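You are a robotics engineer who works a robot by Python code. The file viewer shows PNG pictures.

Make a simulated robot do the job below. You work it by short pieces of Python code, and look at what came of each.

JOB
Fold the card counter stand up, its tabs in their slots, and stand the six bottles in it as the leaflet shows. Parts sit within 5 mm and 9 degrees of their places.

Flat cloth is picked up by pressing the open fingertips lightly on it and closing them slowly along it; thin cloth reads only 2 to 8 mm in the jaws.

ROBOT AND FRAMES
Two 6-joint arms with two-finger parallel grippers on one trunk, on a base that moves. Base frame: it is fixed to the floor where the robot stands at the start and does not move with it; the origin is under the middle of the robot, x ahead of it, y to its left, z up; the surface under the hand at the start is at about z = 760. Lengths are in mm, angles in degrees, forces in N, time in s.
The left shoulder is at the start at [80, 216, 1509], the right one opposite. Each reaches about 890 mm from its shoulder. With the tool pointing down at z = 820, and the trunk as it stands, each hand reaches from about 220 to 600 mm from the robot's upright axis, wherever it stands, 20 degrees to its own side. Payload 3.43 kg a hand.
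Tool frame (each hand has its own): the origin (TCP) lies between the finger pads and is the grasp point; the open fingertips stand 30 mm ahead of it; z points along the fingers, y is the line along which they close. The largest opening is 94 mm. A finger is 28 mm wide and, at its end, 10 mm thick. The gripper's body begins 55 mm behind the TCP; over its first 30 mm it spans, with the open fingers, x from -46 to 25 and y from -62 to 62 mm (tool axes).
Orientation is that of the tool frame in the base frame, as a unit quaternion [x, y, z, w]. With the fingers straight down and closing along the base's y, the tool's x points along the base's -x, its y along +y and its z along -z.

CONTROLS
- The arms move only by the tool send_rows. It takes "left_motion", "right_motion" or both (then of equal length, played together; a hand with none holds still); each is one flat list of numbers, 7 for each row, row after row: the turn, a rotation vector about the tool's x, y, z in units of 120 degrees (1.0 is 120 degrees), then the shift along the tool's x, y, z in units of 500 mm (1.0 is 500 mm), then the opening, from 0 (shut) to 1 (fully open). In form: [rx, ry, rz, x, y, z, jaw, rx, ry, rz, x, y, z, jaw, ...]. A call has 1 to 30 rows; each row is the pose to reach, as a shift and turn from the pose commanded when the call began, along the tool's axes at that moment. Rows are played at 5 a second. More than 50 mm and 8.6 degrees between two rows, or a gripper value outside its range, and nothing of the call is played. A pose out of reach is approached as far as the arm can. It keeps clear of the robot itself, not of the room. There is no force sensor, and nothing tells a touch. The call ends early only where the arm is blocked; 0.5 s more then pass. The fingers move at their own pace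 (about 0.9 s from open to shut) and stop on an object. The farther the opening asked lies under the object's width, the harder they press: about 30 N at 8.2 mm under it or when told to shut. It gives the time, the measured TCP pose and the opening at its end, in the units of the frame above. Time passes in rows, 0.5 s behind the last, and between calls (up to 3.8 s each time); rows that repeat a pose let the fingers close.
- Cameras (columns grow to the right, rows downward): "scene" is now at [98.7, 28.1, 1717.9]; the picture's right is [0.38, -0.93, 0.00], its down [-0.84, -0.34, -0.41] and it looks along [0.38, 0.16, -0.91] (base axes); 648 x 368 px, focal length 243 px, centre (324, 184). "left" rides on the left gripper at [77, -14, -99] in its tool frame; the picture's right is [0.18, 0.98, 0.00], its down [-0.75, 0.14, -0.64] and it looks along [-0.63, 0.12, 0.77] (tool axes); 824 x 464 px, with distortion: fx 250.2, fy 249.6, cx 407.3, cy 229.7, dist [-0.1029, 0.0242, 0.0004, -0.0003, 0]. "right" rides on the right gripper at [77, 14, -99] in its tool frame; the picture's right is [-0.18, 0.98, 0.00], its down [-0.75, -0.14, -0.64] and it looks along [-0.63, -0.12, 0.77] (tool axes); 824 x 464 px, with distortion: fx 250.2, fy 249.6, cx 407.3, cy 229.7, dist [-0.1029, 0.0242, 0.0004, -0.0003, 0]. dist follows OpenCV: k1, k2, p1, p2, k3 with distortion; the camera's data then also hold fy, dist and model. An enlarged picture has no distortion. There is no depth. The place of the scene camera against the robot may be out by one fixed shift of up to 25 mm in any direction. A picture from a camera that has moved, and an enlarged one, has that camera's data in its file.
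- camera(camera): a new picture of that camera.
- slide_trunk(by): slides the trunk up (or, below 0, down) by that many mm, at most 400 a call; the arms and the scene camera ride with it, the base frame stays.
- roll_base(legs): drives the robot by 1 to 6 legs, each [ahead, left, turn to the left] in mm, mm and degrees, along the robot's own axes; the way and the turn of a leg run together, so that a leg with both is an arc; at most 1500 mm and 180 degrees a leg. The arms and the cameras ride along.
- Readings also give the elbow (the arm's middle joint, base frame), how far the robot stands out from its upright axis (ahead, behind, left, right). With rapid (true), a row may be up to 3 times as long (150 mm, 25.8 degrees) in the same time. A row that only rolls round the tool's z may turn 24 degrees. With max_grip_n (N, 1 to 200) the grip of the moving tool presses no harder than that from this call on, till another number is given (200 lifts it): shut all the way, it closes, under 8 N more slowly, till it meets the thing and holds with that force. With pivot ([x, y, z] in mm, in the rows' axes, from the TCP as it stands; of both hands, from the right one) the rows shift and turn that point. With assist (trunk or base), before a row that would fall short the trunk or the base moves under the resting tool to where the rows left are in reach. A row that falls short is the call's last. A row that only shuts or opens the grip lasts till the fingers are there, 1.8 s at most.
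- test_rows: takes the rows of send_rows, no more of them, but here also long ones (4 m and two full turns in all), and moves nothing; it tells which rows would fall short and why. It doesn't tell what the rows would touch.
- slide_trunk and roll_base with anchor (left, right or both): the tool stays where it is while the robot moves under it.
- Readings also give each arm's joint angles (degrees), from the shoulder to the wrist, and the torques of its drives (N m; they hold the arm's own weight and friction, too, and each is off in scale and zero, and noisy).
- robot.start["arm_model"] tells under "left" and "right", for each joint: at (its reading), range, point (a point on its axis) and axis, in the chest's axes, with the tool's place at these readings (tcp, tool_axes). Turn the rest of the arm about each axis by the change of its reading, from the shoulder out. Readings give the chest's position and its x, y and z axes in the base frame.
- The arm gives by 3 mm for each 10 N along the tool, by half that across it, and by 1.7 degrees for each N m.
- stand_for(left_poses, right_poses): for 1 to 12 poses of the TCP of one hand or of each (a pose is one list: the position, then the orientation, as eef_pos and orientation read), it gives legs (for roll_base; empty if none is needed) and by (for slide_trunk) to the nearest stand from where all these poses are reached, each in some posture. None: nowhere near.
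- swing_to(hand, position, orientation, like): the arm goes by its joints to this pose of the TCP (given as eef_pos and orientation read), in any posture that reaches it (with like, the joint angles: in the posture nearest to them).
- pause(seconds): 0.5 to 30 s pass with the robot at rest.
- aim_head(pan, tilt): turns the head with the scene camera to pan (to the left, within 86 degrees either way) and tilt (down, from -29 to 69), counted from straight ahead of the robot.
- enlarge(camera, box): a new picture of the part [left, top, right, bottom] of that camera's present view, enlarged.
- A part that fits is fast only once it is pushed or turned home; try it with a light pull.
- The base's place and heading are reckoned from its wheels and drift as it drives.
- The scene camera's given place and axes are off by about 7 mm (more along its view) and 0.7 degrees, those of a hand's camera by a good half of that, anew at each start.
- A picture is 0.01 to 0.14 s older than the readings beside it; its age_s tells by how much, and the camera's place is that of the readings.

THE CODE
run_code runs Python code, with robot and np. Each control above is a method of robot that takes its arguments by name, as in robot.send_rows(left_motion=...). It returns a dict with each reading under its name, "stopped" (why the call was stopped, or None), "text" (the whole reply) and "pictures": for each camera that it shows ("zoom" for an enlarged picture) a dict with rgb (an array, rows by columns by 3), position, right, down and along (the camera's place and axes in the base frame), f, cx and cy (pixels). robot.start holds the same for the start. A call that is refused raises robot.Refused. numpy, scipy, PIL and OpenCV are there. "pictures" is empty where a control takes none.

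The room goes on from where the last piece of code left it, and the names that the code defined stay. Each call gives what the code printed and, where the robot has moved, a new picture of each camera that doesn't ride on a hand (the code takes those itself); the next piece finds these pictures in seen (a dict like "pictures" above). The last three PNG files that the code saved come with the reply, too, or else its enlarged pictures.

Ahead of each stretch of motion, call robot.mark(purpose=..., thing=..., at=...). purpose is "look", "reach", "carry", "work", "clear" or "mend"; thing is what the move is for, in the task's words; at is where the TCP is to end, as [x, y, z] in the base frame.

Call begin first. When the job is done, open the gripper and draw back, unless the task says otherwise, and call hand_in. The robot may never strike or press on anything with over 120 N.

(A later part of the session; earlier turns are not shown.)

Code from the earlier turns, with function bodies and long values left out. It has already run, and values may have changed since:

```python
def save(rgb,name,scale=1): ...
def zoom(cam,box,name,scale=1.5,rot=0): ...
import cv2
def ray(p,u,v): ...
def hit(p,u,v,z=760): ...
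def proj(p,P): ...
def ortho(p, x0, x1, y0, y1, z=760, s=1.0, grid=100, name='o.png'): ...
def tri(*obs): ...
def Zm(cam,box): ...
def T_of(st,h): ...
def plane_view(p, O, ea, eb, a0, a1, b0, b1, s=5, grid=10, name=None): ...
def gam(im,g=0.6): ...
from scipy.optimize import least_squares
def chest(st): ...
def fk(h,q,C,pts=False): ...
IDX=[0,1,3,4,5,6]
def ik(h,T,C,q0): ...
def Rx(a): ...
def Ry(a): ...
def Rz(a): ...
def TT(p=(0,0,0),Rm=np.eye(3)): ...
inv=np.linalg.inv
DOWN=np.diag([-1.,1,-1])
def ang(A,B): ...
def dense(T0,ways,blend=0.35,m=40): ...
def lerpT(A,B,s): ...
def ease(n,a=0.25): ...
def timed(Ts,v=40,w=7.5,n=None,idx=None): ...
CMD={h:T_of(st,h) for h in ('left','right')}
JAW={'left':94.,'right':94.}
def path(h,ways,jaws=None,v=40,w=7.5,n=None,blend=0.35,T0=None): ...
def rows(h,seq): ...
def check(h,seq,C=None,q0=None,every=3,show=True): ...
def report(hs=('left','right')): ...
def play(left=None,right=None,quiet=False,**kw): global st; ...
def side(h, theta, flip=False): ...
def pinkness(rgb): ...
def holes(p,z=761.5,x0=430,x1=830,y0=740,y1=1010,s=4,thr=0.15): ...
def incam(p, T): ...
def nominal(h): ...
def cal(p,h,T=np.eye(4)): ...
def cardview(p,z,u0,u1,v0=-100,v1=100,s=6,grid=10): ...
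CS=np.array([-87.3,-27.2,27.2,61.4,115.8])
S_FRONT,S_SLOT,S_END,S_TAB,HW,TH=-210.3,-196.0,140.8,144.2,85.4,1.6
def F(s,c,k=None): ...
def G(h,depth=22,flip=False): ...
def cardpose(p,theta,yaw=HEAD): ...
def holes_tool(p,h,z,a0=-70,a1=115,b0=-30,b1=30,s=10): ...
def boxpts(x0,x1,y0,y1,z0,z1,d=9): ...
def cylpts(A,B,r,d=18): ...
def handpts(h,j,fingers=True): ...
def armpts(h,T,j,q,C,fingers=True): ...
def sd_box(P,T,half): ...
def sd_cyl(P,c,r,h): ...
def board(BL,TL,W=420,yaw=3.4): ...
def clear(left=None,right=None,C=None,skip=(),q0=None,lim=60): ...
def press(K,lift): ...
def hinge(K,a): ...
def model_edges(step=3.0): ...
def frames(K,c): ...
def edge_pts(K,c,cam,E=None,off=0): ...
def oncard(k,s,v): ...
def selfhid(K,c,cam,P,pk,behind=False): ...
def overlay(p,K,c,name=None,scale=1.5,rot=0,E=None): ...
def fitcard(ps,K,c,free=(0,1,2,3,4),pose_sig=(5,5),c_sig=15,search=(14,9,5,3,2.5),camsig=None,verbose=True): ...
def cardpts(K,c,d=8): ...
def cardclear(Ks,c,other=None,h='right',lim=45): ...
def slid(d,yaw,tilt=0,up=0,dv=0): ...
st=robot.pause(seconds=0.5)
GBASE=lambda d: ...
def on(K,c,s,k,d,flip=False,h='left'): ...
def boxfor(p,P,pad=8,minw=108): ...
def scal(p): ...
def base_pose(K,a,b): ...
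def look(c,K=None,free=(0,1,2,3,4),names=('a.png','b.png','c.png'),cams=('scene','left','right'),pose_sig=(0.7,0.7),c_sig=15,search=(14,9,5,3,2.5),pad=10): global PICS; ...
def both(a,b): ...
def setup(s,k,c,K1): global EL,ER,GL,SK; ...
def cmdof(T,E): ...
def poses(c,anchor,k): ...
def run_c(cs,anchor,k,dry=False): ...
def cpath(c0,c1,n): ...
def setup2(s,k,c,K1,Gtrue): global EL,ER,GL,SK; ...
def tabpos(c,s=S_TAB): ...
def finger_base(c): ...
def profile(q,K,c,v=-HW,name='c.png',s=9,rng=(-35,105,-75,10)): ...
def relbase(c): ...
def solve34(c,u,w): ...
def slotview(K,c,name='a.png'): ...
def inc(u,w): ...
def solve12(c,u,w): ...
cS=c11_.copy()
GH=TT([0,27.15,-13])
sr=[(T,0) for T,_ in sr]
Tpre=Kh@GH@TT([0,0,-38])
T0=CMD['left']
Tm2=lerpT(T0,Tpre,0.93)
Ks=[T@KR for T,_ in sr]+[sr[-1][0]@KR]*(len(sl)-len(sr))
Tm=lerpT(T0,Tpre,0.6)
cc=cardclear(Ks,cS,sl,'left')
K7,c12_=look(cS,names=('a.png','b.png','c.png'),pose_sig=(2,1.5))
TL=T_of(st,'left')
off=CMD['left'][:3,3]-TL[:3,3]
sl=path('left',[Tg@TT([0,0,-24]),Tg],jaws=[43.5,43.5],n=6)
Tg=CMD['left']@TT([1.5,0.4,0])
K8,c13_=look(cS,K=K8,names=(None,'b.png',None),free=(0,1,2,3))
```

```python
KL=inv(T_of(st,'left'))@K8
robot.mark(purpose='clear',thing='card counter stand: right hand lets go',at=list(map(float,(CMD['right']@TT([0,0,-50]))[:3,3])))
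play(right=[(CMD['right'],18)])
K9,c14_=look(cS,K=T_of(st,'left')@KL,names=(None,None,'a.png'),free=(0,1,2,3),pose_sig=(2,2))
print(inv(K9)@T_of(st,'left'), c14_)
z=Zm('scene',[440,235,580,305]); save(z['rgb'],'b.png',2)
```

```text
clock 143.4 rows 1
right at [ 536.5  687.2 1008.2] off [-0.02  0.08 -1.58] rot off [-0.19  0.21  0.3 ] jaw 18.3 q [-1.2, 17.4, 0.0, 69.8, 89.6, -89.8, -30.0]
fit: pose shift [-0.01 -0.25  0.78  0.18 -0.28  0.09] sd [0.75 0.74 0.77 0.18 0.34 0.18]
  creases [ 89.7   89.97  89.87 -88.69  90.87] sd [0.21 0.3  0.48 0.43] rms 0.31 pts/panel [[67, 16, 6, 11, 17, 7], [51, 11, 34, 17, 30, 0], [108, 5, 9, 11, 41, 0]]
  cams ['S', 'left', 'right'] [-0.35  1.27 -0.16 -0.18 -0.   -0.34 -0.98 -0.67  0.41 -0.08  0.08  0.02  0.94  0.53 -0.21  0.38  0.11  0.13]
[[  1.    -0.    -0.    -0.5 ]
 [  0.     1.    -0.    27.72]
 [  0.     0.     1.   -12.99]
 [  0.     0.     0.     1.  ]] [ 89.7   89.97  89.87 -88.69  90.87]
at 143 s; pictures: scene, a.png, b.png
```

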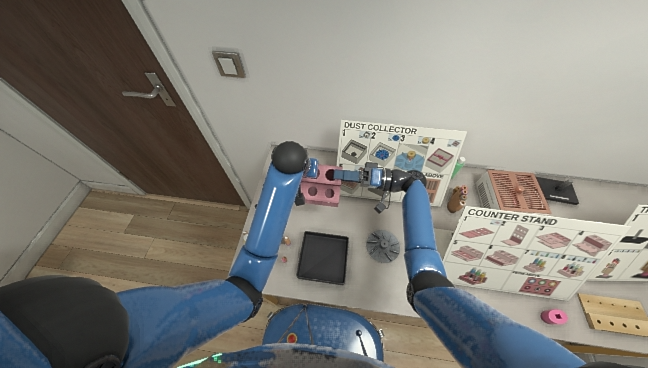

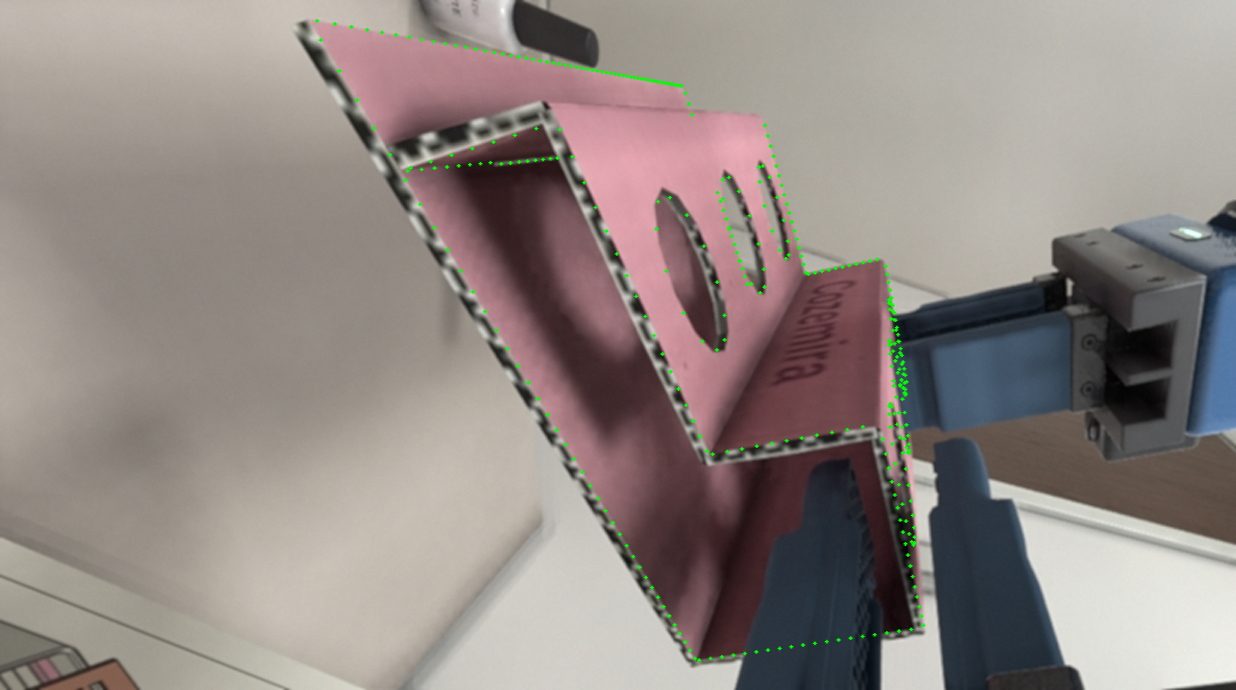

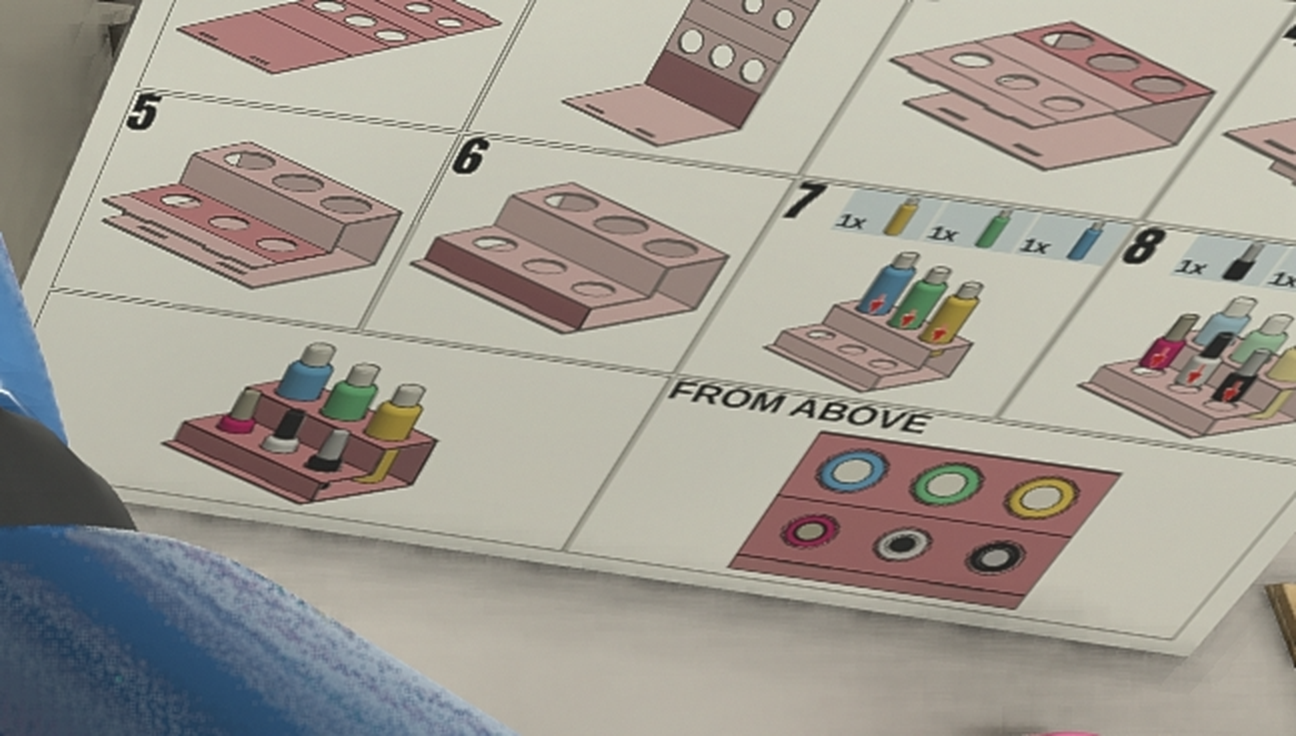

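```python
KL=inv(T_of(st,'left'))@K9
Kf=cardpose([549,785,821.6],180,3.4)
Tf=Kf@inv(KL)
T0=CMD['right']
sr=[(T0@TT([0,0,-d]),20) for d in (10,30,48,56)]
Tup=TT([0,0,8])@Tf
Tm=lerpT(CMD['left'],Tf,0.9); Tm[:3,3]=Tf[:3,3]+[-2,0,50]
sl=[(CMD['left'],0)]*3+[(T,0) for T,_ in path('left',[Tm,Tup],v=30,n=10)]
clear(sl,sr,skip=('bench',)); check('left',sl)
cc=cardclear([T@KL for T,_ in sl],cS,sr,'right',lim=35); print(cc)
```

```text
rows 13 joint margin {'left': 15, 'right': 18} steps {'left': (23, np.float64(4.0)), 'right': (20, np.float64(0.0))} near {('right', 'counter'): (33, 3)}
left 0 tcp [ 521.  807. 1020.] q [ -15.    8.  118.   -7. -100.   13.] err 0.0 mar 15 elb [ 156.  859. 1045.] wr [ 428.  803. 1202.]
left 3 tcp [ 522.  808. 1015.] q [ -15.    9.  117.   -6. -100.   13.] err 0.0 mar 15 elb [ 158.  859. 1045.] wr [ 432.  803. 1199.]
left 6 tcp [533. 810. 954.] q [ -13.   12.  103.   -3. -100.   12.] err 0.0 mar 15 elb [ 180.  858. 1051.] wr [ 479.  807. 1152.]
left 9 tcp [545. 813. 886.] q [-12.  18.  83.  -1. -98.  11.] err 0.0 mar 17 elb [ 217.  856. 1066.] wr [ 533.  812. 1091.]
left 12 tcp [548. 813. 843.] q [-11.  21.  71.   0. -92.  11.] err 0.0 mar 23 elb [ 231.  855. 1072.] wr [ 547.  813. 1048.]
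[{'hand': 10}, {'hand': 13}, {'hand': 28}, {'hand': 34}, {'hand': 34}, {'hand': 41}, {'hand': 58}, {'hand': 77}, {'hand': 98}, {'tray': 33, 'hand': 119}, {'bench': 25, 'tray': 27, 'dust': 32, 'hand': 141}, {'bench': 11, 'tray': 26, 'dust': 25, 'hand': 156}, {'bench': 6, 'tray': 26, 'dust': 23, 'hand': 161}]
at 143 s; pictures: none, as the robot has not moved
```

```python
sr=[(T0@TT([0,0,-d]),20) for d in (10,30,45,50)]
robot.mark(purpose='carry',thing='card counter stand: set it on the bench',at=list(map(float,Tf[:3,3])))
play(sl,sr)
K10,c15_=look(cS,K=T_of(st,'left')@KL,names=('a.png','b.png','c.png'),pose_sig=(2,1.5),c_sig=2)
print(K10,c15_); print(inv(K10)@T_of(st,'left'))
for s in (S_FRONT,CS[0]-0.01):
    print([ (K10@F(s,c15_,0)@np.r_[0,v,-1.2,1])[:3].round(1) for v in (HW,-HW)])
```

```text
clock 146.4 rows 13
left at [546.2 812.3 839.8] off [-1.65 -0.4  -2.79] rot off [-0.07 -0.02 -0.15] jaw 28.4 q [-11.4, 20.7, 0.0, 71.4, 0.1, -91.9, 11.0]
right at [ 540.5  638.2 1009.9] off [ 0.26  0.94 -0.11] rot off [-0.15  0.21  0.14] jaw 19.6 q [5.2, 17.7, 0.0, 69.5, 89.3, -96.1, -29.9]
fit: pose shift [-0.73  0.53  0.64 -0.3  -0.05 -0.09] sd [0.86 0.81 0.82 0.19 0.35 0.18]
  creases [ 89.56  89.81  89.91 -88.78  90.85] sd [0.21 0.28 0.41 0.37 2.  ] rms 0.26 pts/panel [[102, 19, 17, 11, 17, 7], [52, 23, 49, 22, 33, 0], [11, 18, 14, 11, 21, 0]]
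  cams ['S', 'left', 'right'] [-0.46  1.65  0.41 -0.17  0.01 -0.15  0.01 -0.59  0.21  0.14  0.04  0.14 -0.11  0.19 -0.11  0.4   0.03  0.31]
[[ -1.    -0.06   0.   547.98]
 [ -0.06   1.     0.   785.15]
 [ -0.     0.    -1.   826.2 ]
 [  0.     0.     0.     1.  ]] [ 89.56  89.81  89.91 -88.78  90.85]
[[  1.    -0.    -0.     0.18]
 [  0.     1.    -0.01  27.26]
 [  0.     0.01   1.   -13.49]
 [  0.     0.     0.     1.  ]]
[array([447.7, 865.1, 763.8]), array([457.6, 694.6, 763.1])]
[array([570.4, 872.3, 765.3]), array([580.4, 701.7, 764.6])]
at 146 s; pictures: scene, a.png, b.png, c.png
```

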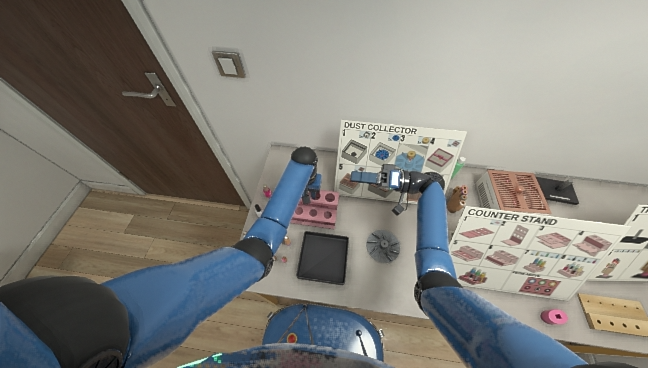

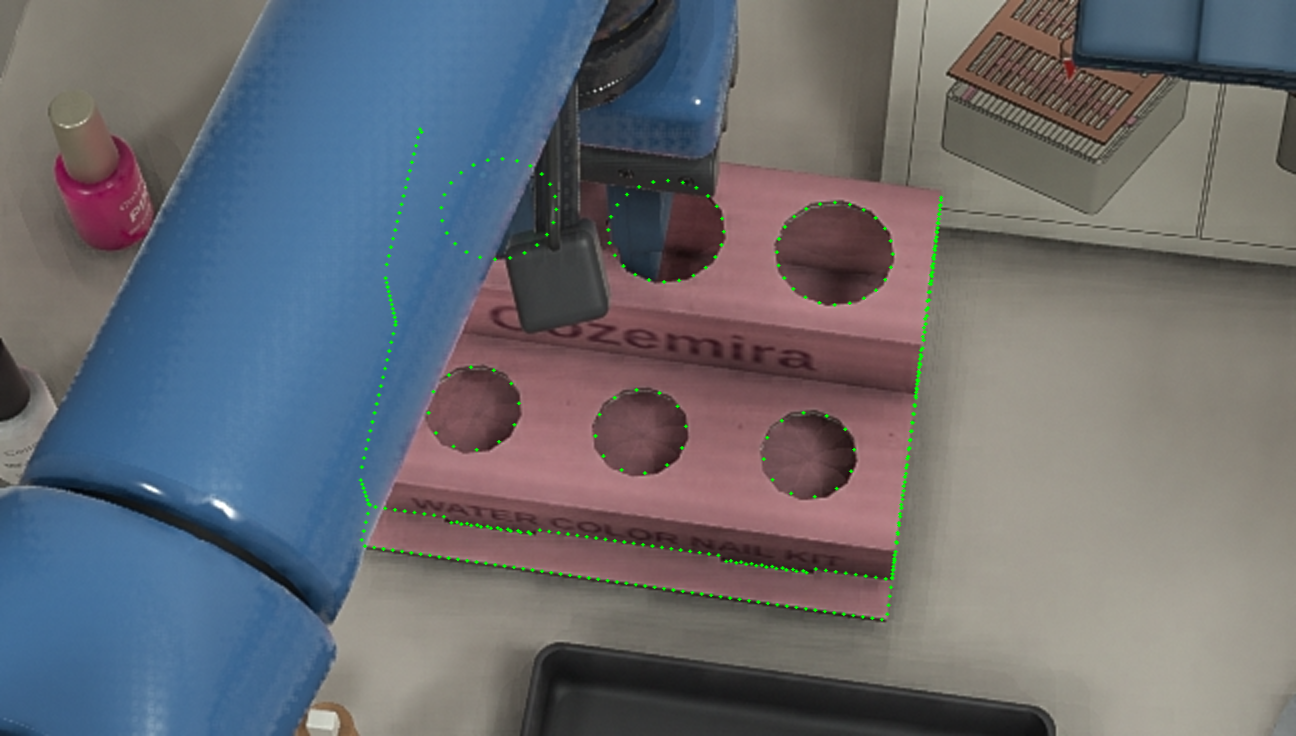

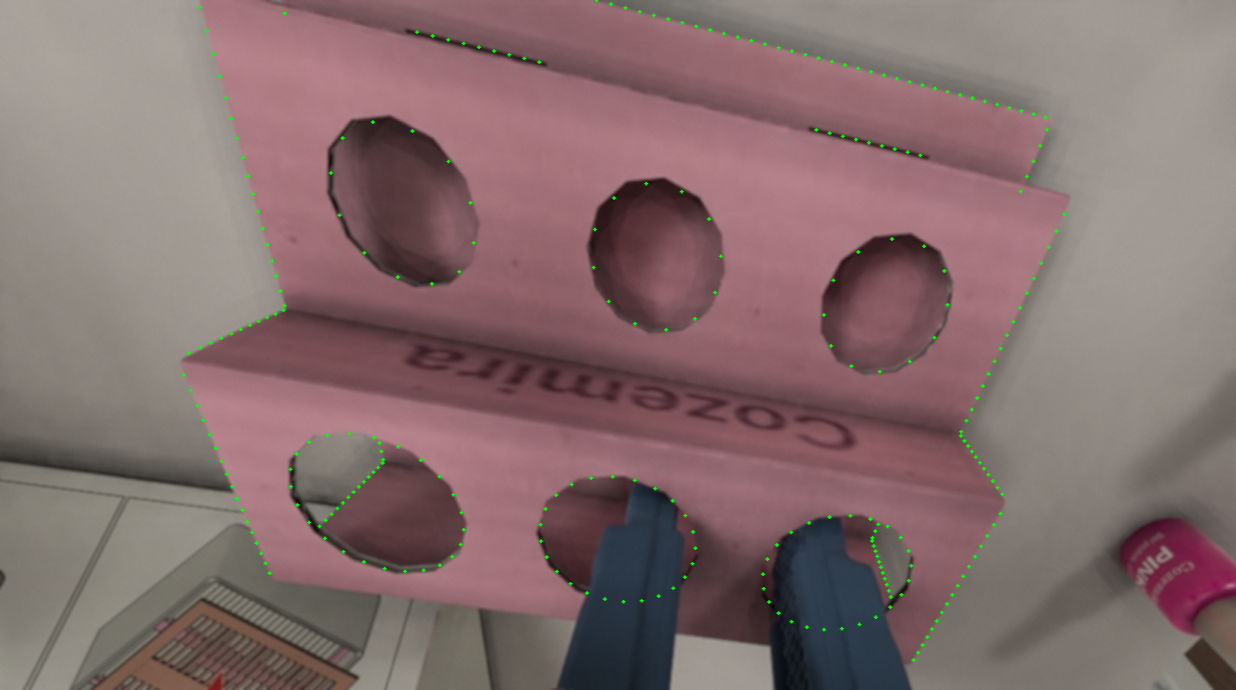

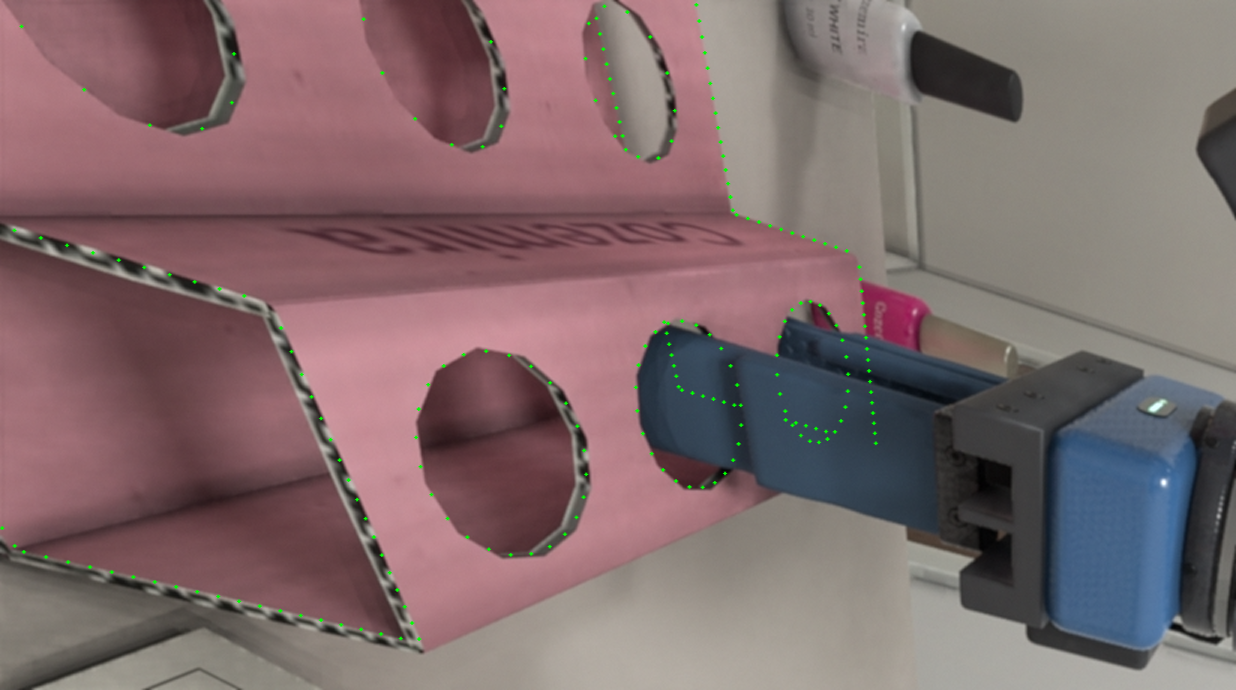

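```python
T1=TT([0,0,-2.5])@CMD['left']; T2=TT([0,0,-4.6])@CMD['left']
robot.mark(purpose='carry',thing='card counter stand: set it on the bench',at=list(map(float,T2[:3,3])))
play(left=[(T1,0),(T2,0),(T2,0)])
K11,c16_=look(c15_,K=T_of(st,'left')@inv(inv(K10)@T_of(st,'left')) if False else TT([0,0,-4.4])@K10,names=(None,None,None),pose_sig=(2,1.5),c_sig=2)
print(K11,c16_); print(inv(K11)@T_of(st,'left'))
for s in (S_FRONT,CS[0]-0.01):
    print([ (K11@F(s,c16_,0)@np.r_[0,v,-1.2,1])[:3].round(1) for v in (HW,-HW)])
```

```text
clock 147.2 rows 3
left at [546.6 812.7 838.2] off [-1.25  0.    0.21] rot off [-0.07 -0.02 -0.15] jaw 28.4 q [-11.2, 20.6, 0.0, 70.8, 0.1, -91.1, 10.9]
fit: pose shift [-0.19  1.24 -1.6  -0.03  0.02 -0.  ] sd [0.88 0.86 0.83 0.18 0.35 0.18]
  creases [ 89.54  89.86  90.02 -89.03  90.83] sd [0.22 0.28 0.41 0.37 2.  ] rms 0.28 pts/panel [[107, 19, 17, 11, 17, 7], [55, 23, 49, 22, 33, 0], [10, 17, 16, 11, 20, 0]]
  cams ['S', 'left', 'right'] [-0.44  1.88  0.63 -0.18 -0.03 -0.2  -0.06  0.09 -0.87  0.19  0.12  0.17  0.1  -0.7   0.37  0.58  0.02  0.25]
[[ -1.    -0.06   0.   548.1 ]
 [ -0.06   1.     0.   786.39]
 [ -0.     0.    -1.   823.4 ]
 [  0.     0.     0.     1.  ]] [ 89.54  89.86  90.02 -89.03  90.83]
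[[  1.    -0.    -0.    -0.05]
 [  0.     1.    -0.01  26.42]
 [  0.     0.01   1.   -14.67]
 [  0.     0.     0.     1.  ]]
[array([447.7, 866.4, 761.1]), array([457.6, 695.9, 760.3])]
[array([570.5, 873.5, 762.5]), array([580.4, 703. , 761.7])]
at 147 s; pictures: scene, 480_zoom.png, 482_zoom.png, 484_zoom.png
```

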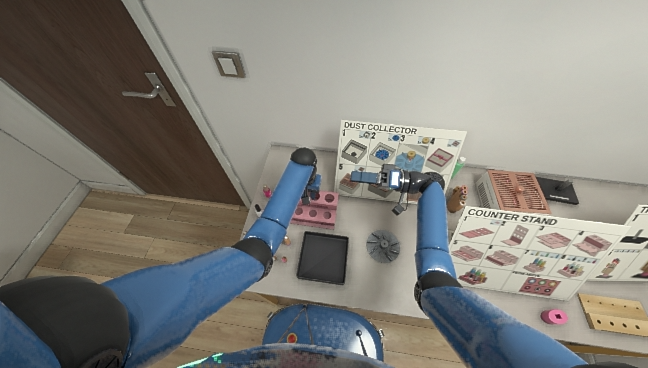

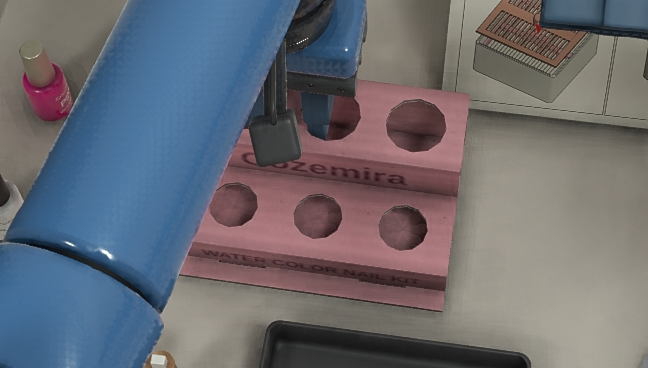

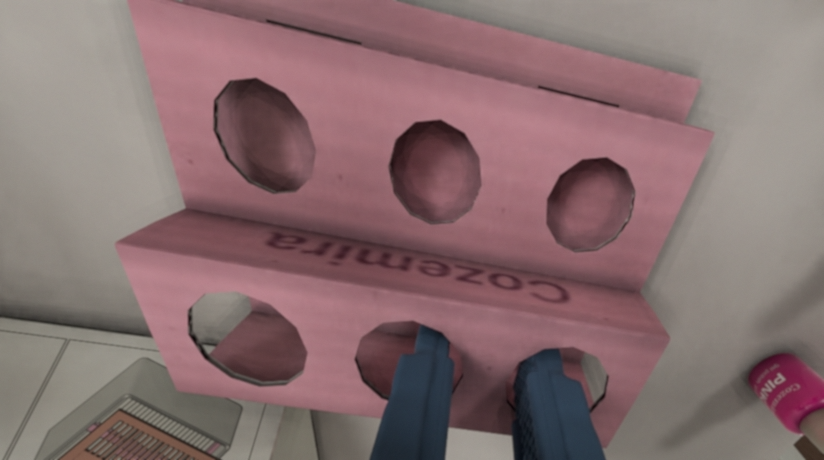

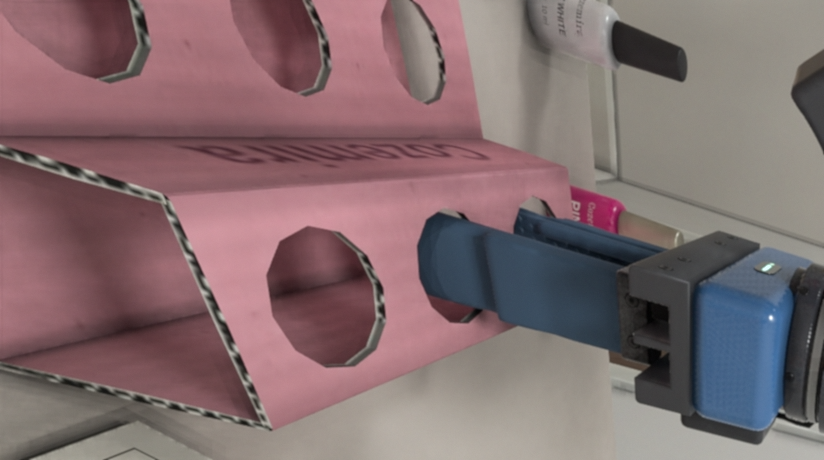

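```python
def Rg(psi,tau): return Rz(psi)@Ry(-tau)@DOWN    # tool leaning tau toward heading psi, camera on the near (lower) side
print(Rg(0,30)[:,2])
C0=chest(st)
def tryp(h,p,psi,tau,dz=0,C=None,q0=None,flip=False):
    C=TT([0,0,dz])@(C0 if C is None else C); T=TT(p,Rg(psi,tau)@(Rz(180) if flip else np.eye(3)))
    q,e,m=ik(h,T,C,q0 if q0 is not None else [0,10,0,100,0,-90,0]); _,P=fk(h,q,C,True)
    return 'psi %d tau %d dz %d: q %s err %.0f mar %.0f elb %s'%(psi,tau,dz,q[IDX].round(),e,m,P[3].round())
for dz in (0,100):
  for tau in (20,30,40):
    for psi in (20,):
        print('yellow',tryp('left',[330,965,900],psi,tau,dz)); print('   up ',tryp('left',[330,965,990],psi,tau,dz))
    print('hole  ',tryp('left',[551,732,900],-10,tau,dz)); print('   up ',tryp('left',[551,732,985],-10,tau,dz))
    print('blue  ',tryp('right',[545,840,900],25,tau,dz)); print('   up ',tryp('right',[545,840,985],25,tau,dz))
```

```text
[ 0.5   0.   -0.87]
yellow psi 20 tau 20 dz 0: q [ 15. -24. 128.  -1. -84.   2.] err 0 mar 19 elb [ -37.  842. 1051.]
   up  psi 20 tau 20 dz 0: q [  15.  -19.  141.   -1. -103.    2.] err 0 mar 6 elb [  -9.  852. 1043.]
hole   psi -10 tau 20 dz 0: q [-21.  13.  91.  -3. -84.   8.] err 0 mar 31 elb [ 180.  841. 1053.]
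   up  psi -10 tau 20 dz 0: q [-21.  16. 102.  -3. -98.   7.] err 0 mar 17 elb [ 199.  835. 1060.]
blue   psi 25 tau 20 dz 0: q [-40.  29.  66.  -6. -76.  19.] err 0 mar 39 elb [ 249.  591. 1100.]
   up  psi 25 tau 20 dz 0: q [-40.  31.  79.  -6. -90.  17.] err 0 mar 25 elb [ 255.  596. 1106.]
yellow psi 20 tau 30 dz 0: q [ 14. -30. 129.  -1. -69.   2.] err 0 mar 18 elb [ -71.  832. 1065.]
   up  psi 20 tau 30 dz 0: q [ 14. -26. 143.  -1. -87.   2.] err 0 mar 4 elb [ -52.  838. 1057.]
hole   psi -10 tau 30 dz 0: q [-22.   7.  95.  -4. -73.   9.] err 0 mar 42 elb [ 149.  851. 1043.]
   up  psi -10 tau 30 dz 0: q [-22.  11. 107.  -4. -88.   8.] err 0 mar 27 elb [ 167.  845. 1049.]
blue   psi 25 tau 30 dz 0: q [-41.  24.  72. -10. -68.  21.] err 0 mar 47 elb [ 224.  573. 1081.]
   up  psi 25 tau 30 dz 0: q [-41.  25.  85. -10. -82.  18.] err 0 mar 33 elb [ 231.  579. 1086.]
yellow psi 20 tau 40 dz 0: q [ 14. -35. 127.  -2. -53.   3.] err 0 mar 20 elb [ -98.  825. 1079.]
   up  psi 20 tau 40 dz 0: q [ 14. -33. 143.  -2. -70.   3.] err 0 mar 4 elb [ -91.  827. 1075.]
hole   psi -10 tau 40 dz 0: q [-23.   3.  98.  -7. -61.  10.] err 0 mar 49 elb [ 120.  860. 1038.]
   up  psi -10 tau 40 dz 0: q [-23.   5. 110.  -6. -76.   9.] err 0 mar 37 elb [ 135.  854. 1040.]
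blue   psi 25 tau 40 dz 0: q [-42.  19.  76. -16. -58.  25.] err 0 mar 57 elb [ 202.  556. 1067.]
   up  psi 25 tau 40 dz 0: q [-42.  20.  89. -14. -72.  21.] err 0 mar 43 elb [ 208.  561. 1071.]
yellow psi 20 tau 20 dz 100: q [ 15. -23. 110.  -1. -66.   2.] err 0 mar 37 elb [ -35.  843. 1150.]
   up  psi 20 tau 20 dz 100: q [ 15. -24. 126.  -1. -82.   2.] err 0 mar 21 elb [ -38.  842. 1152.]
hole   psi -10 tau 20 dz 100: q [-21.  13.  72.  -3. -66.   9.] err 0 mar 49 elb [ 183.  840. 1154.]
   up  psi -10 tau 20 dz 100: q [-21.  13.  89.  -3. -81.   8.] err 0 mar 34 elb [ 179.  842. 1152.]
blue   psi 25 tau 20 dz 100: q [-40.  35.  38.  -8. -54.  22.] err 0 mar 36 elb [ 269.  610. 1221.]
   up  psi 25 tau 20 dz 100: q [-40.  30.  63.  -6. -74.  19.] err 0 mar 41 elb [ 250.  592. 1201.]
yellow psi 20 tau 30 dz 100: q [ 14. -28. 109.  -1. -52.   3.] err 0 mar 38 elb [ -60.  836. 1160.]
   up  psi 20 tau 30 dz 100: q [ 14. -30. 127.  -1. -67.   2.] err 0 mar 20 elb [ -71.  832. 1165.]
hole   psi -10 tau 30 dz 100: q [-22.   8.  76.  -5. -55.  10.] err 0 mar 60 elb [ 154.  849. 1145.]
   up  psi -10 tau 30 dz 100: q [-22.   7.  93.  -4. -70.   9.] err 0 mar 45 elb [ 147.  851. 1143.]
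blue   psi 25 tau 30 dz 100: q [-41.  28.  47. -13. -47.  26.] err 0 mar 45 elb [ 240.  588. 1195.]
   up  psi 25 tau 30 dz 100: q [-41.  24.  70. -11. -65.  22.] err 0 mar 50 elb [ 224.  573. 1181.]
yellow psi 20 tau 40 dz 100: q [ 14. -31. 107.  -3. -36.   4.] err 0 mar 35 elb [ -80.  831. 1169.]
   up  psi 20 tau 40 dz 100: q [ 14. -34. 126.  -2. -51.   3.] err 0 mar 21 elb [ -98.  825. 1178.]
hole   psi -10 tau 40 dz 100: q [-23.   4.  77.  -9. -42.  14.] err 0 mar 70 elb [ 129.  856. 1139.]
   up  psi -10 tau 40 dz 100: q [-23.   3.  95.  -7. -58.  11.] err 0 mar 52 elb [ 119.  860. 1138.]
blue   psi 25 tau 40 dz 100: q [-42.  23.  51. -22. -38.  33.] err 0 mar 49 elb [ 219.  573. 1179.]
   up  psi 25 tau 40 dz 100: q [-42.  19.  73. -16. -55.  26.] err 0 mar 60 elb [ 203.  556. 1167.]
at 147 s; pictures: none, as the robot has not moved
```

```python
T0=CMD['left']; Tr=TT([0,0,-1.6])@T0
rel=[(Tr,0),(Tr,36),(Tr,43),(TT([0.6,0,4])@T0,43),(TT([1,0,16])@T0,43),(TT([1,0,34])@T0,43)]
robot.mark(purpose='clear',thing='card counter stand: let go',at=list(map(float,rel[-1][0][:3,3])))
Ty=TT([330,965,895],Rg(15,20)); Tpre=Ty@TT([0,0,-72])
Tm=lerpT(T0,Tpre,0.2); Tm[:3,3]=[515,826,935]
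sl=path('left',[Tm,Tpre],jaws=[46,56],T0=rel[-1][0],v=42)
JAW_=JAW['left']
sl=[(T,max(j,43)) for T,j in sl]
clear(rel+sl,skip=('bench',)); check('left',sl)
```

```text
rows 16 joint margin {'left': 7, 'right': 19} steps {'left': (41, np.float64(3.0)), 'right': (0, np.float64(0.0))} near {('right', 'counter'): (38, 15), ('left', 'yellow'): (25, 12)}
left 0 tcp [544. 814. 880.] q [-11.  20.  80.  -0. -99.  11.] err 0.0 mar 16 elb [ 225.  856. 1070.] wr [ 542.  814. 1085.]
left 3 tcp [474. 852. 940.] q [  -8.    6.  109.   -2. -108.   11.] err 0.0 mar 7 elb [ 146.  871. 1042.] wr [ 448.  847. 1144.]
left 6 tcp [371. 917. 954.] q [   3.  -13.  131.   -2. -103.    5.] err 0.0 mar 12 elb [  23.  872. 1037.] wr [ 319.  905. 1152.]
left 9 tcp [306. 959. 963.] q [ 17. -26. 140.   2. -95.  -5.] err 0.0 mar 7 elb [ -46.  834. 1055.] wr [ 239.  940. 1155.]
at 147 s; pictures: none, as the robot has not moved
```

```python
Tm=lerpT(T0,Tpre,0.4); Tm[:3,3]=[505,832,950]
sl=path('left',[Tm,Tpre],jaws=[46,56],T0=rel[-1][0],v=42)
sl=[(T,max(j,43)) for T,j in sl]
clear(rel+sl,skip=('bench',))
play(left=rel[:3],quiet=True)
print(st['left_gripper_width'])
robot.mark(purpose='reach',thing='yellow bottle',at=list(map(float,Tpre[:3,3])))
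play(left=rel[3:]+sl)
KS,cF=look(c16_,K=TT([0,0,-1.5])@K11,names=('a.png',None,None),cams=('scene','right'),pose_sig=(3,1.5),c_sig=2)
print(KS,cF)
pl=cal(robot.camera(camera='left')['pictures']['left'],'left',T_of(st,'left')); save(pl['rgb'],'b.png',1.5)
```

```text
rows 16 joint margin {'left': 7, 'right': 19} steps {'left': (41, np.float64(4.1)), 'right': (0, np.float64(0.0))} near {('right', 'counter'): (38, 15), ('left', 'yellow'): (28, 13)}
42.9
clock 151.6 rows 13
left at [306.7 958.2 959.7] off [ 0.49 -0.43 -2.96] rot off [ 0.05  0.15 -0.17] jaw 55.2 q [16.8, -25.7, 0.0, 140.2, 1.9, -94.6, -5.1]
fit: pose shift [ 0.7   0.13 -0.32  0.07  0.58 -0.01] sd [1.44 1.26 1.3  0.21 0.4  0.22]
  creases [ 89.75  89.69  90.43 -89.19  90.58] sd [0.25 0.38 0.48 0.55 1.55] rms 0.25 pts/panel [[115, 20, 34, 22, 34, 14], [16, 26, 43, 11, 20, 0]]
  cams ['S', 'right'] [-1.    2.14  1.16 -0.19 -0.   -0.21  0.24 -0.35 -0.22  0.66  0.03  0.45]
[[ -1.    -0.06  -0.01 547.39]
 [ -0.06   1.     0.   786.48]
 [  0.01   0.    -1.   822.22]
 [  0.     0.     0.     1.  ]] [ 89.75  89.69  90.43 -89.19  90.58]
at 152 s; pictures: scene, a.png, b.png
```

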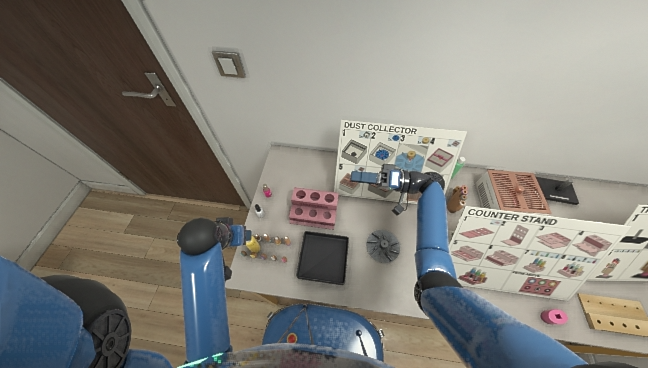

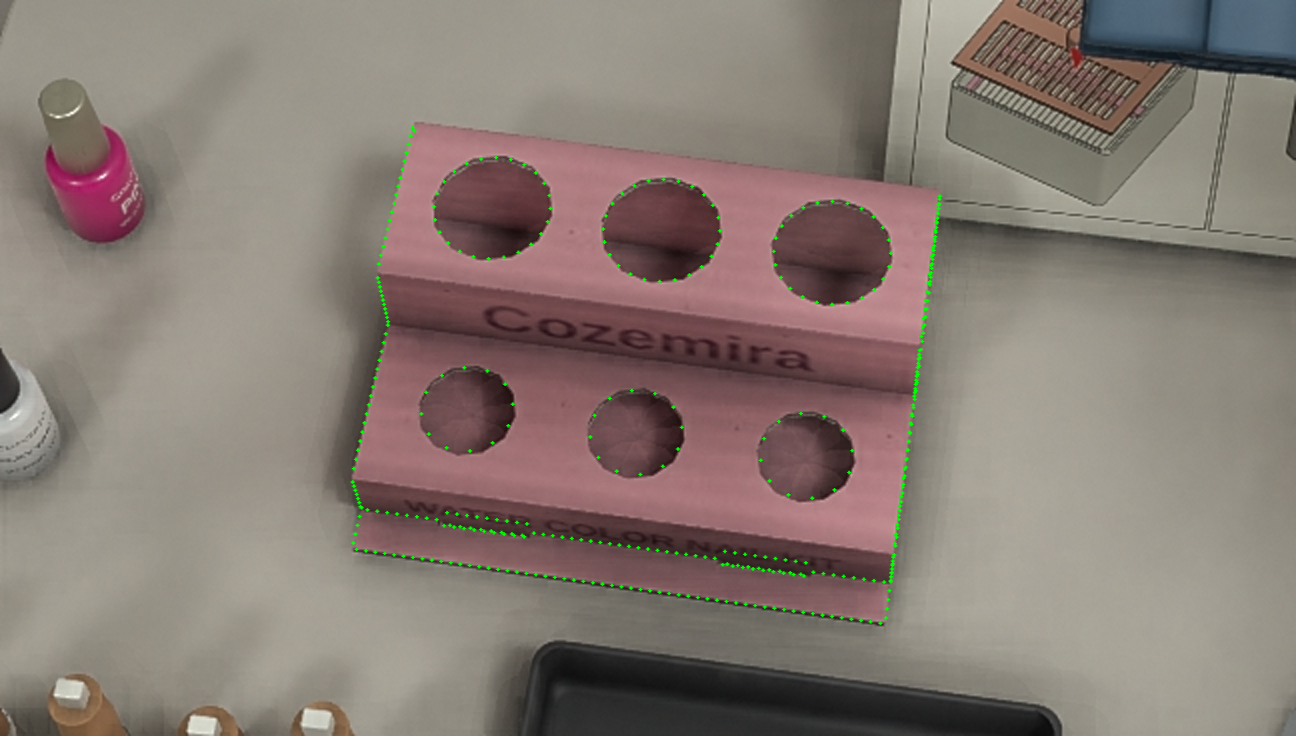

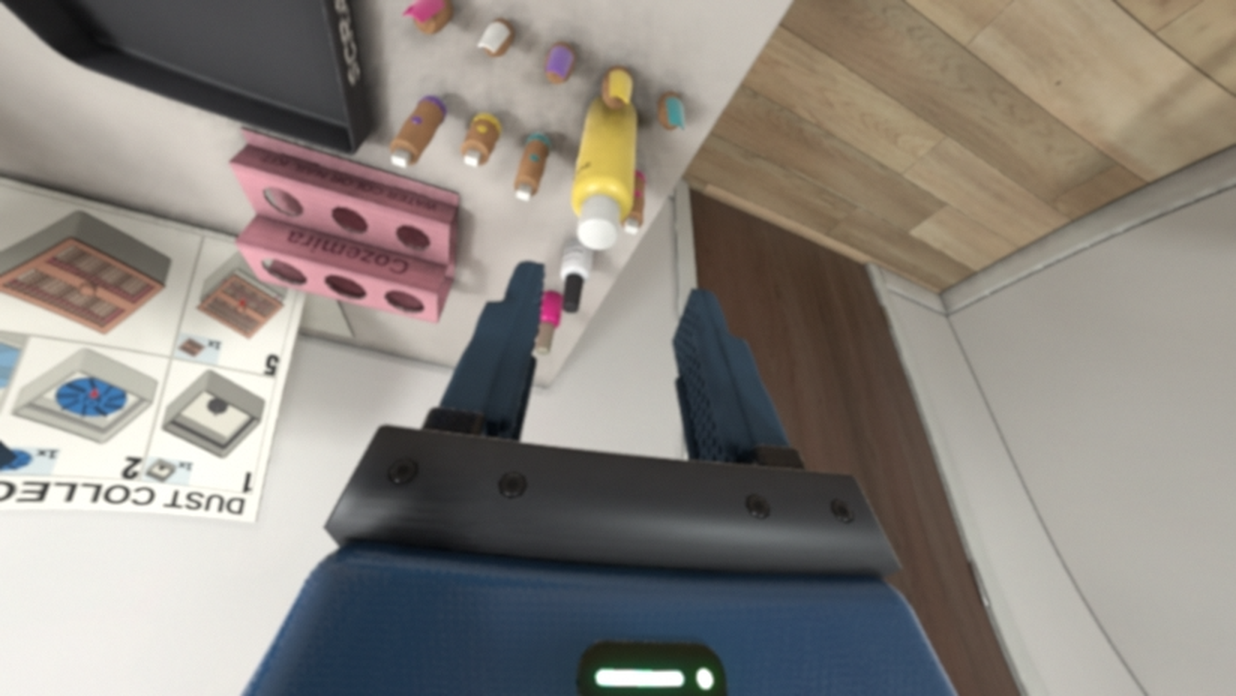

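```python
def cylP(c,r,h,z0=760): return np.array([[c[0]+r*np.cos(a),c[1]+r*np.sin(a),z] for a in np.linspace(0,6.28,12) for z in (z0,z0+h)])
def shot(cam,P,pad=6,minw=None):
    full=robot.camera(camera=cam)['pictures'][cam]
    f=(lambda p: scal(p)) if cam=='scene' else (lambda p: cal(p,cam,T_of(st,cam)))
    b=np.array(boxfor(f(full),P,pad)); H_,W_=full['rgb'].shape[:2]
    w=max(b[2]-b[0],(b[3]-b[1])*W_/H_,W_/6); h=w*H_/W_; cx,cy=(b[0]+b[2])/2,(b[1]+b[3])/2
    x0=np.clip(cx-w/2,0,W_-w); y0=np.clip(cy-h/2,0,H_-h)
    return f(Zm(cam,[x0,y0,x0+w,y0+h]))
PY=[shot(c,cylP([332,963],22,140)) for c in ('left','scene','right')]
for p,n in zip(PY,'abc'): save(p['rgb'],n+'.png',1.5)
```

```text
at 152 s; pictures: a.png, b.png, c.png
```

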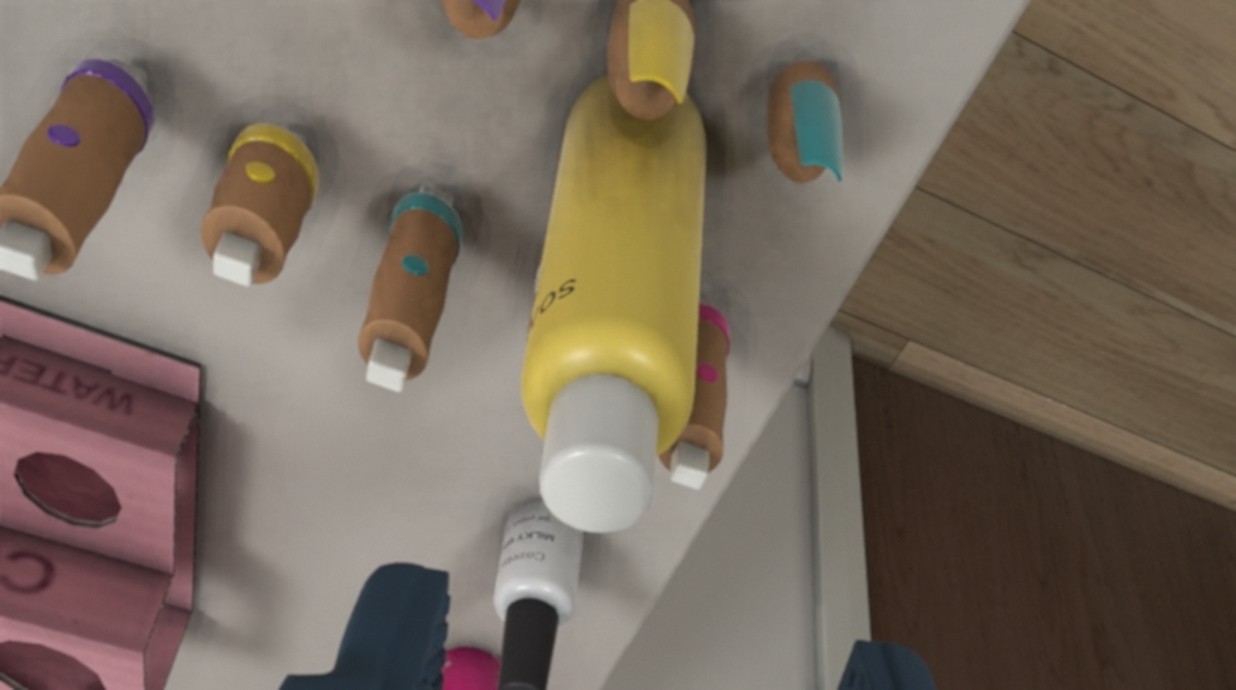

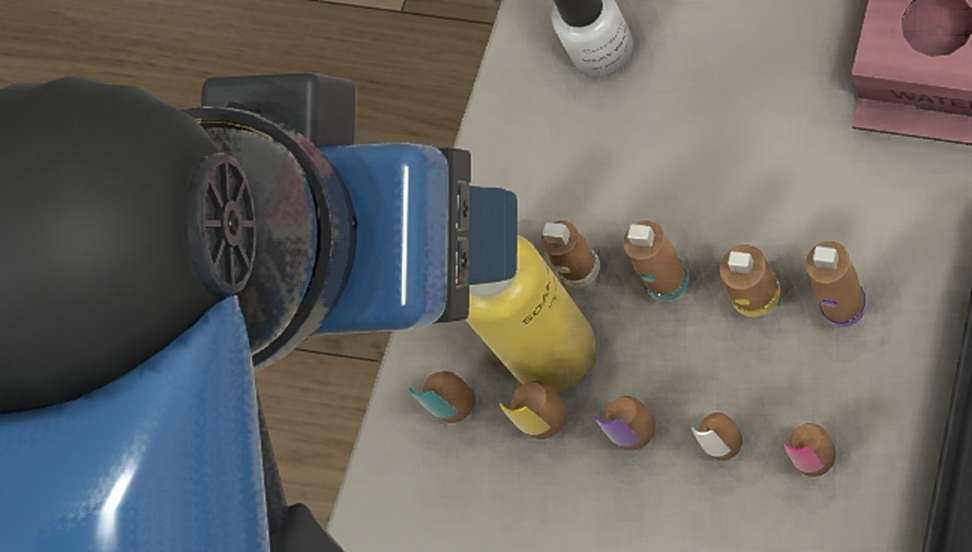

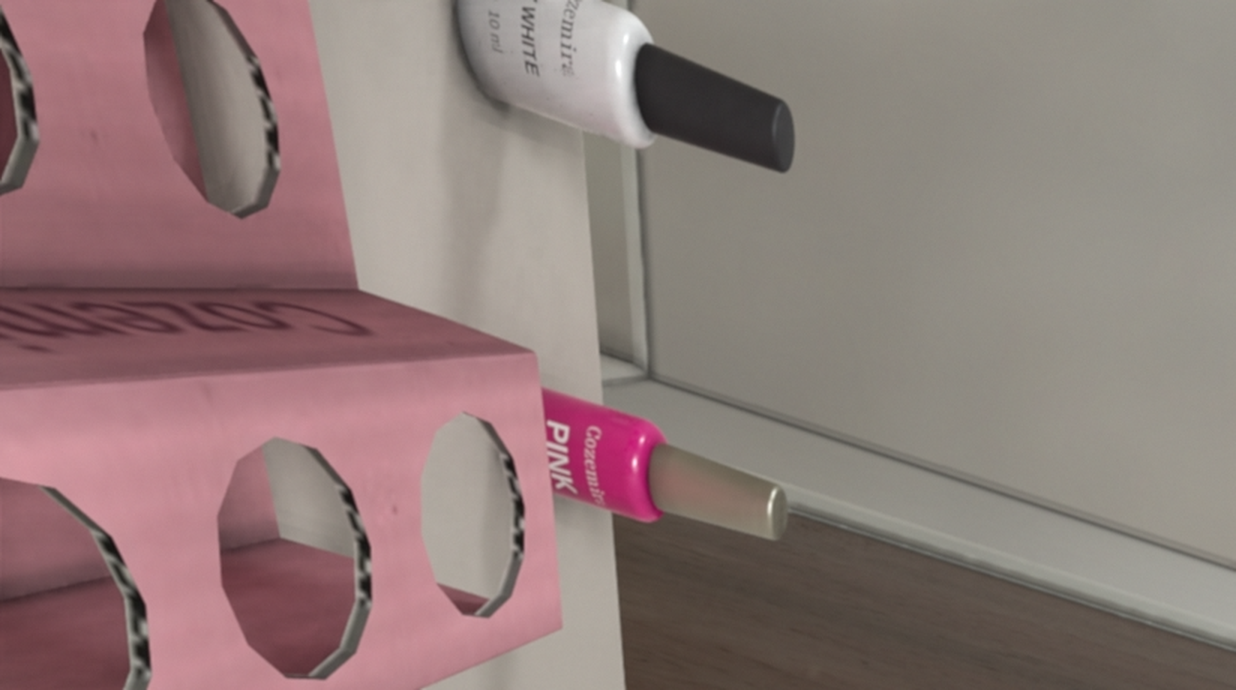

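```python
from scipy.spatial import ConvexHull
AA=np.linspace(0,2*np.pi,96,endpoint=False)
def prof(d):
    rb,z1,z2,rc,rt,H,fb=d; t=np.linspace(0,np.pi/2,7)
    body=[(rb-fb+fb*np.sin(a),fb-fb*np.cos(a)) for a in t]+[(rc+(rb-rc)*np.cos(a),z1+(z2-z1)*np.sin(a)) for a in t]
    cap=[(rc,z2)]+[(rt-1+np.cos(a),H-1+np.sin(a)) for a in t[::2]]
    return body,cap
def ring(B,r,z): return np.stack([r*np.cos(AA),r*np.sin(AA),0*AA+z],1)@B[:3,:3].T+B[:3,3]
def hull(p,B,part):
    uv=proj(p,np.vstack([ring(B,r,z) for r,z in part])); return ConvexHull(uv)
def sdh(h,pts): return (np.asarray(pts)@h.equations[:,:2].T+h.equations[:,2]).max(1)
def drawb(p,B,d,name=None,s=1.5,im=None):
    if im is None: im=cv2.resize(np.ascontiguousarray(p['rgb']).astype(np.uint8),None,fx=s,fy=s,interpolation=cv2.INTER_CUBIC)
    for part in prof(d):
        h=hull(p,B,part); V=h.points[h.vertices]; V=np.vstack([V,V[:1]]); L=np.r_[0,np.cumsum(np.linalg.norm(np.diff(V,axis=0),axis=1))]
        for l in np.arange(0,L[-1],7):
            u,v=np.interp(l,L,V[:,0]),np.interp(l,L,V[:,1]); cv2.circle(im,(int(((u+.5)*s-.5)*16),int(((v+.5)*s-.5)*16)),18,(255,0,0),-1,cv2.LINE_AA,4)
    if name: save(im,name)
    return im
sc=lambda a,s=1.5: (np.array(a,float)+.5)/s-.5
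obsY=[(PY[0],0,sc([(563,140),(550,220),(537,300),(524,370),(705,150),(703,230),(700,300),(696,380),(590,88),(575,106),(698,112),(528,412),(540,434),(690,418),(672,443)])),
      (PY[0],1,sc([(547,420),(541,480),(658,420),(655,480),(597,532),(560,519),(635,520),(603,375),(570,384),(638,386)])),
      (PY[1],0,sc([(535,245),(560,281),(590,325),(595,345),(585,374),(562,388),(470,320),(495,354),(515,378)]))]
def res(x):
    B=TT([x[0],x[1],760]); d=[x[2],x[3],x[4],x[5],x[5],x[6],2.5]; pr=prof(d)
    return np.r_[np.concatenate([sdh(hull(p,B,pr[k]),pts)*(1 if p is PY[0] else 0.5) for p,k,pts in obsY]),(x[4]-x[3]-8)/3]
s=least_squares(res,[331,963,17,105,113,10,137]); print(s.x,np.sqrt(np.diag(np.linalg.inv(s.jac.T@s.jac))),np.abs(s.fun).max())
x=s.x; BY=TT([x[0],x[1],760]); DT=[x[2],x[3],x[4],x[5],x[5],x[6],2.5]
drawb(PY[0],BY,DT,'a.png'); drawb(PY[1],BY,DT,'b.png');
```

```text
[ 330.91  956.43   16.14   86.44  111.18   13.68 3514.02] [   0.38    0.15    0.12    2.75    0.5     0.11 5779.38] 20.96889028062128
at 152 s; pictures: a.png, b.png
```

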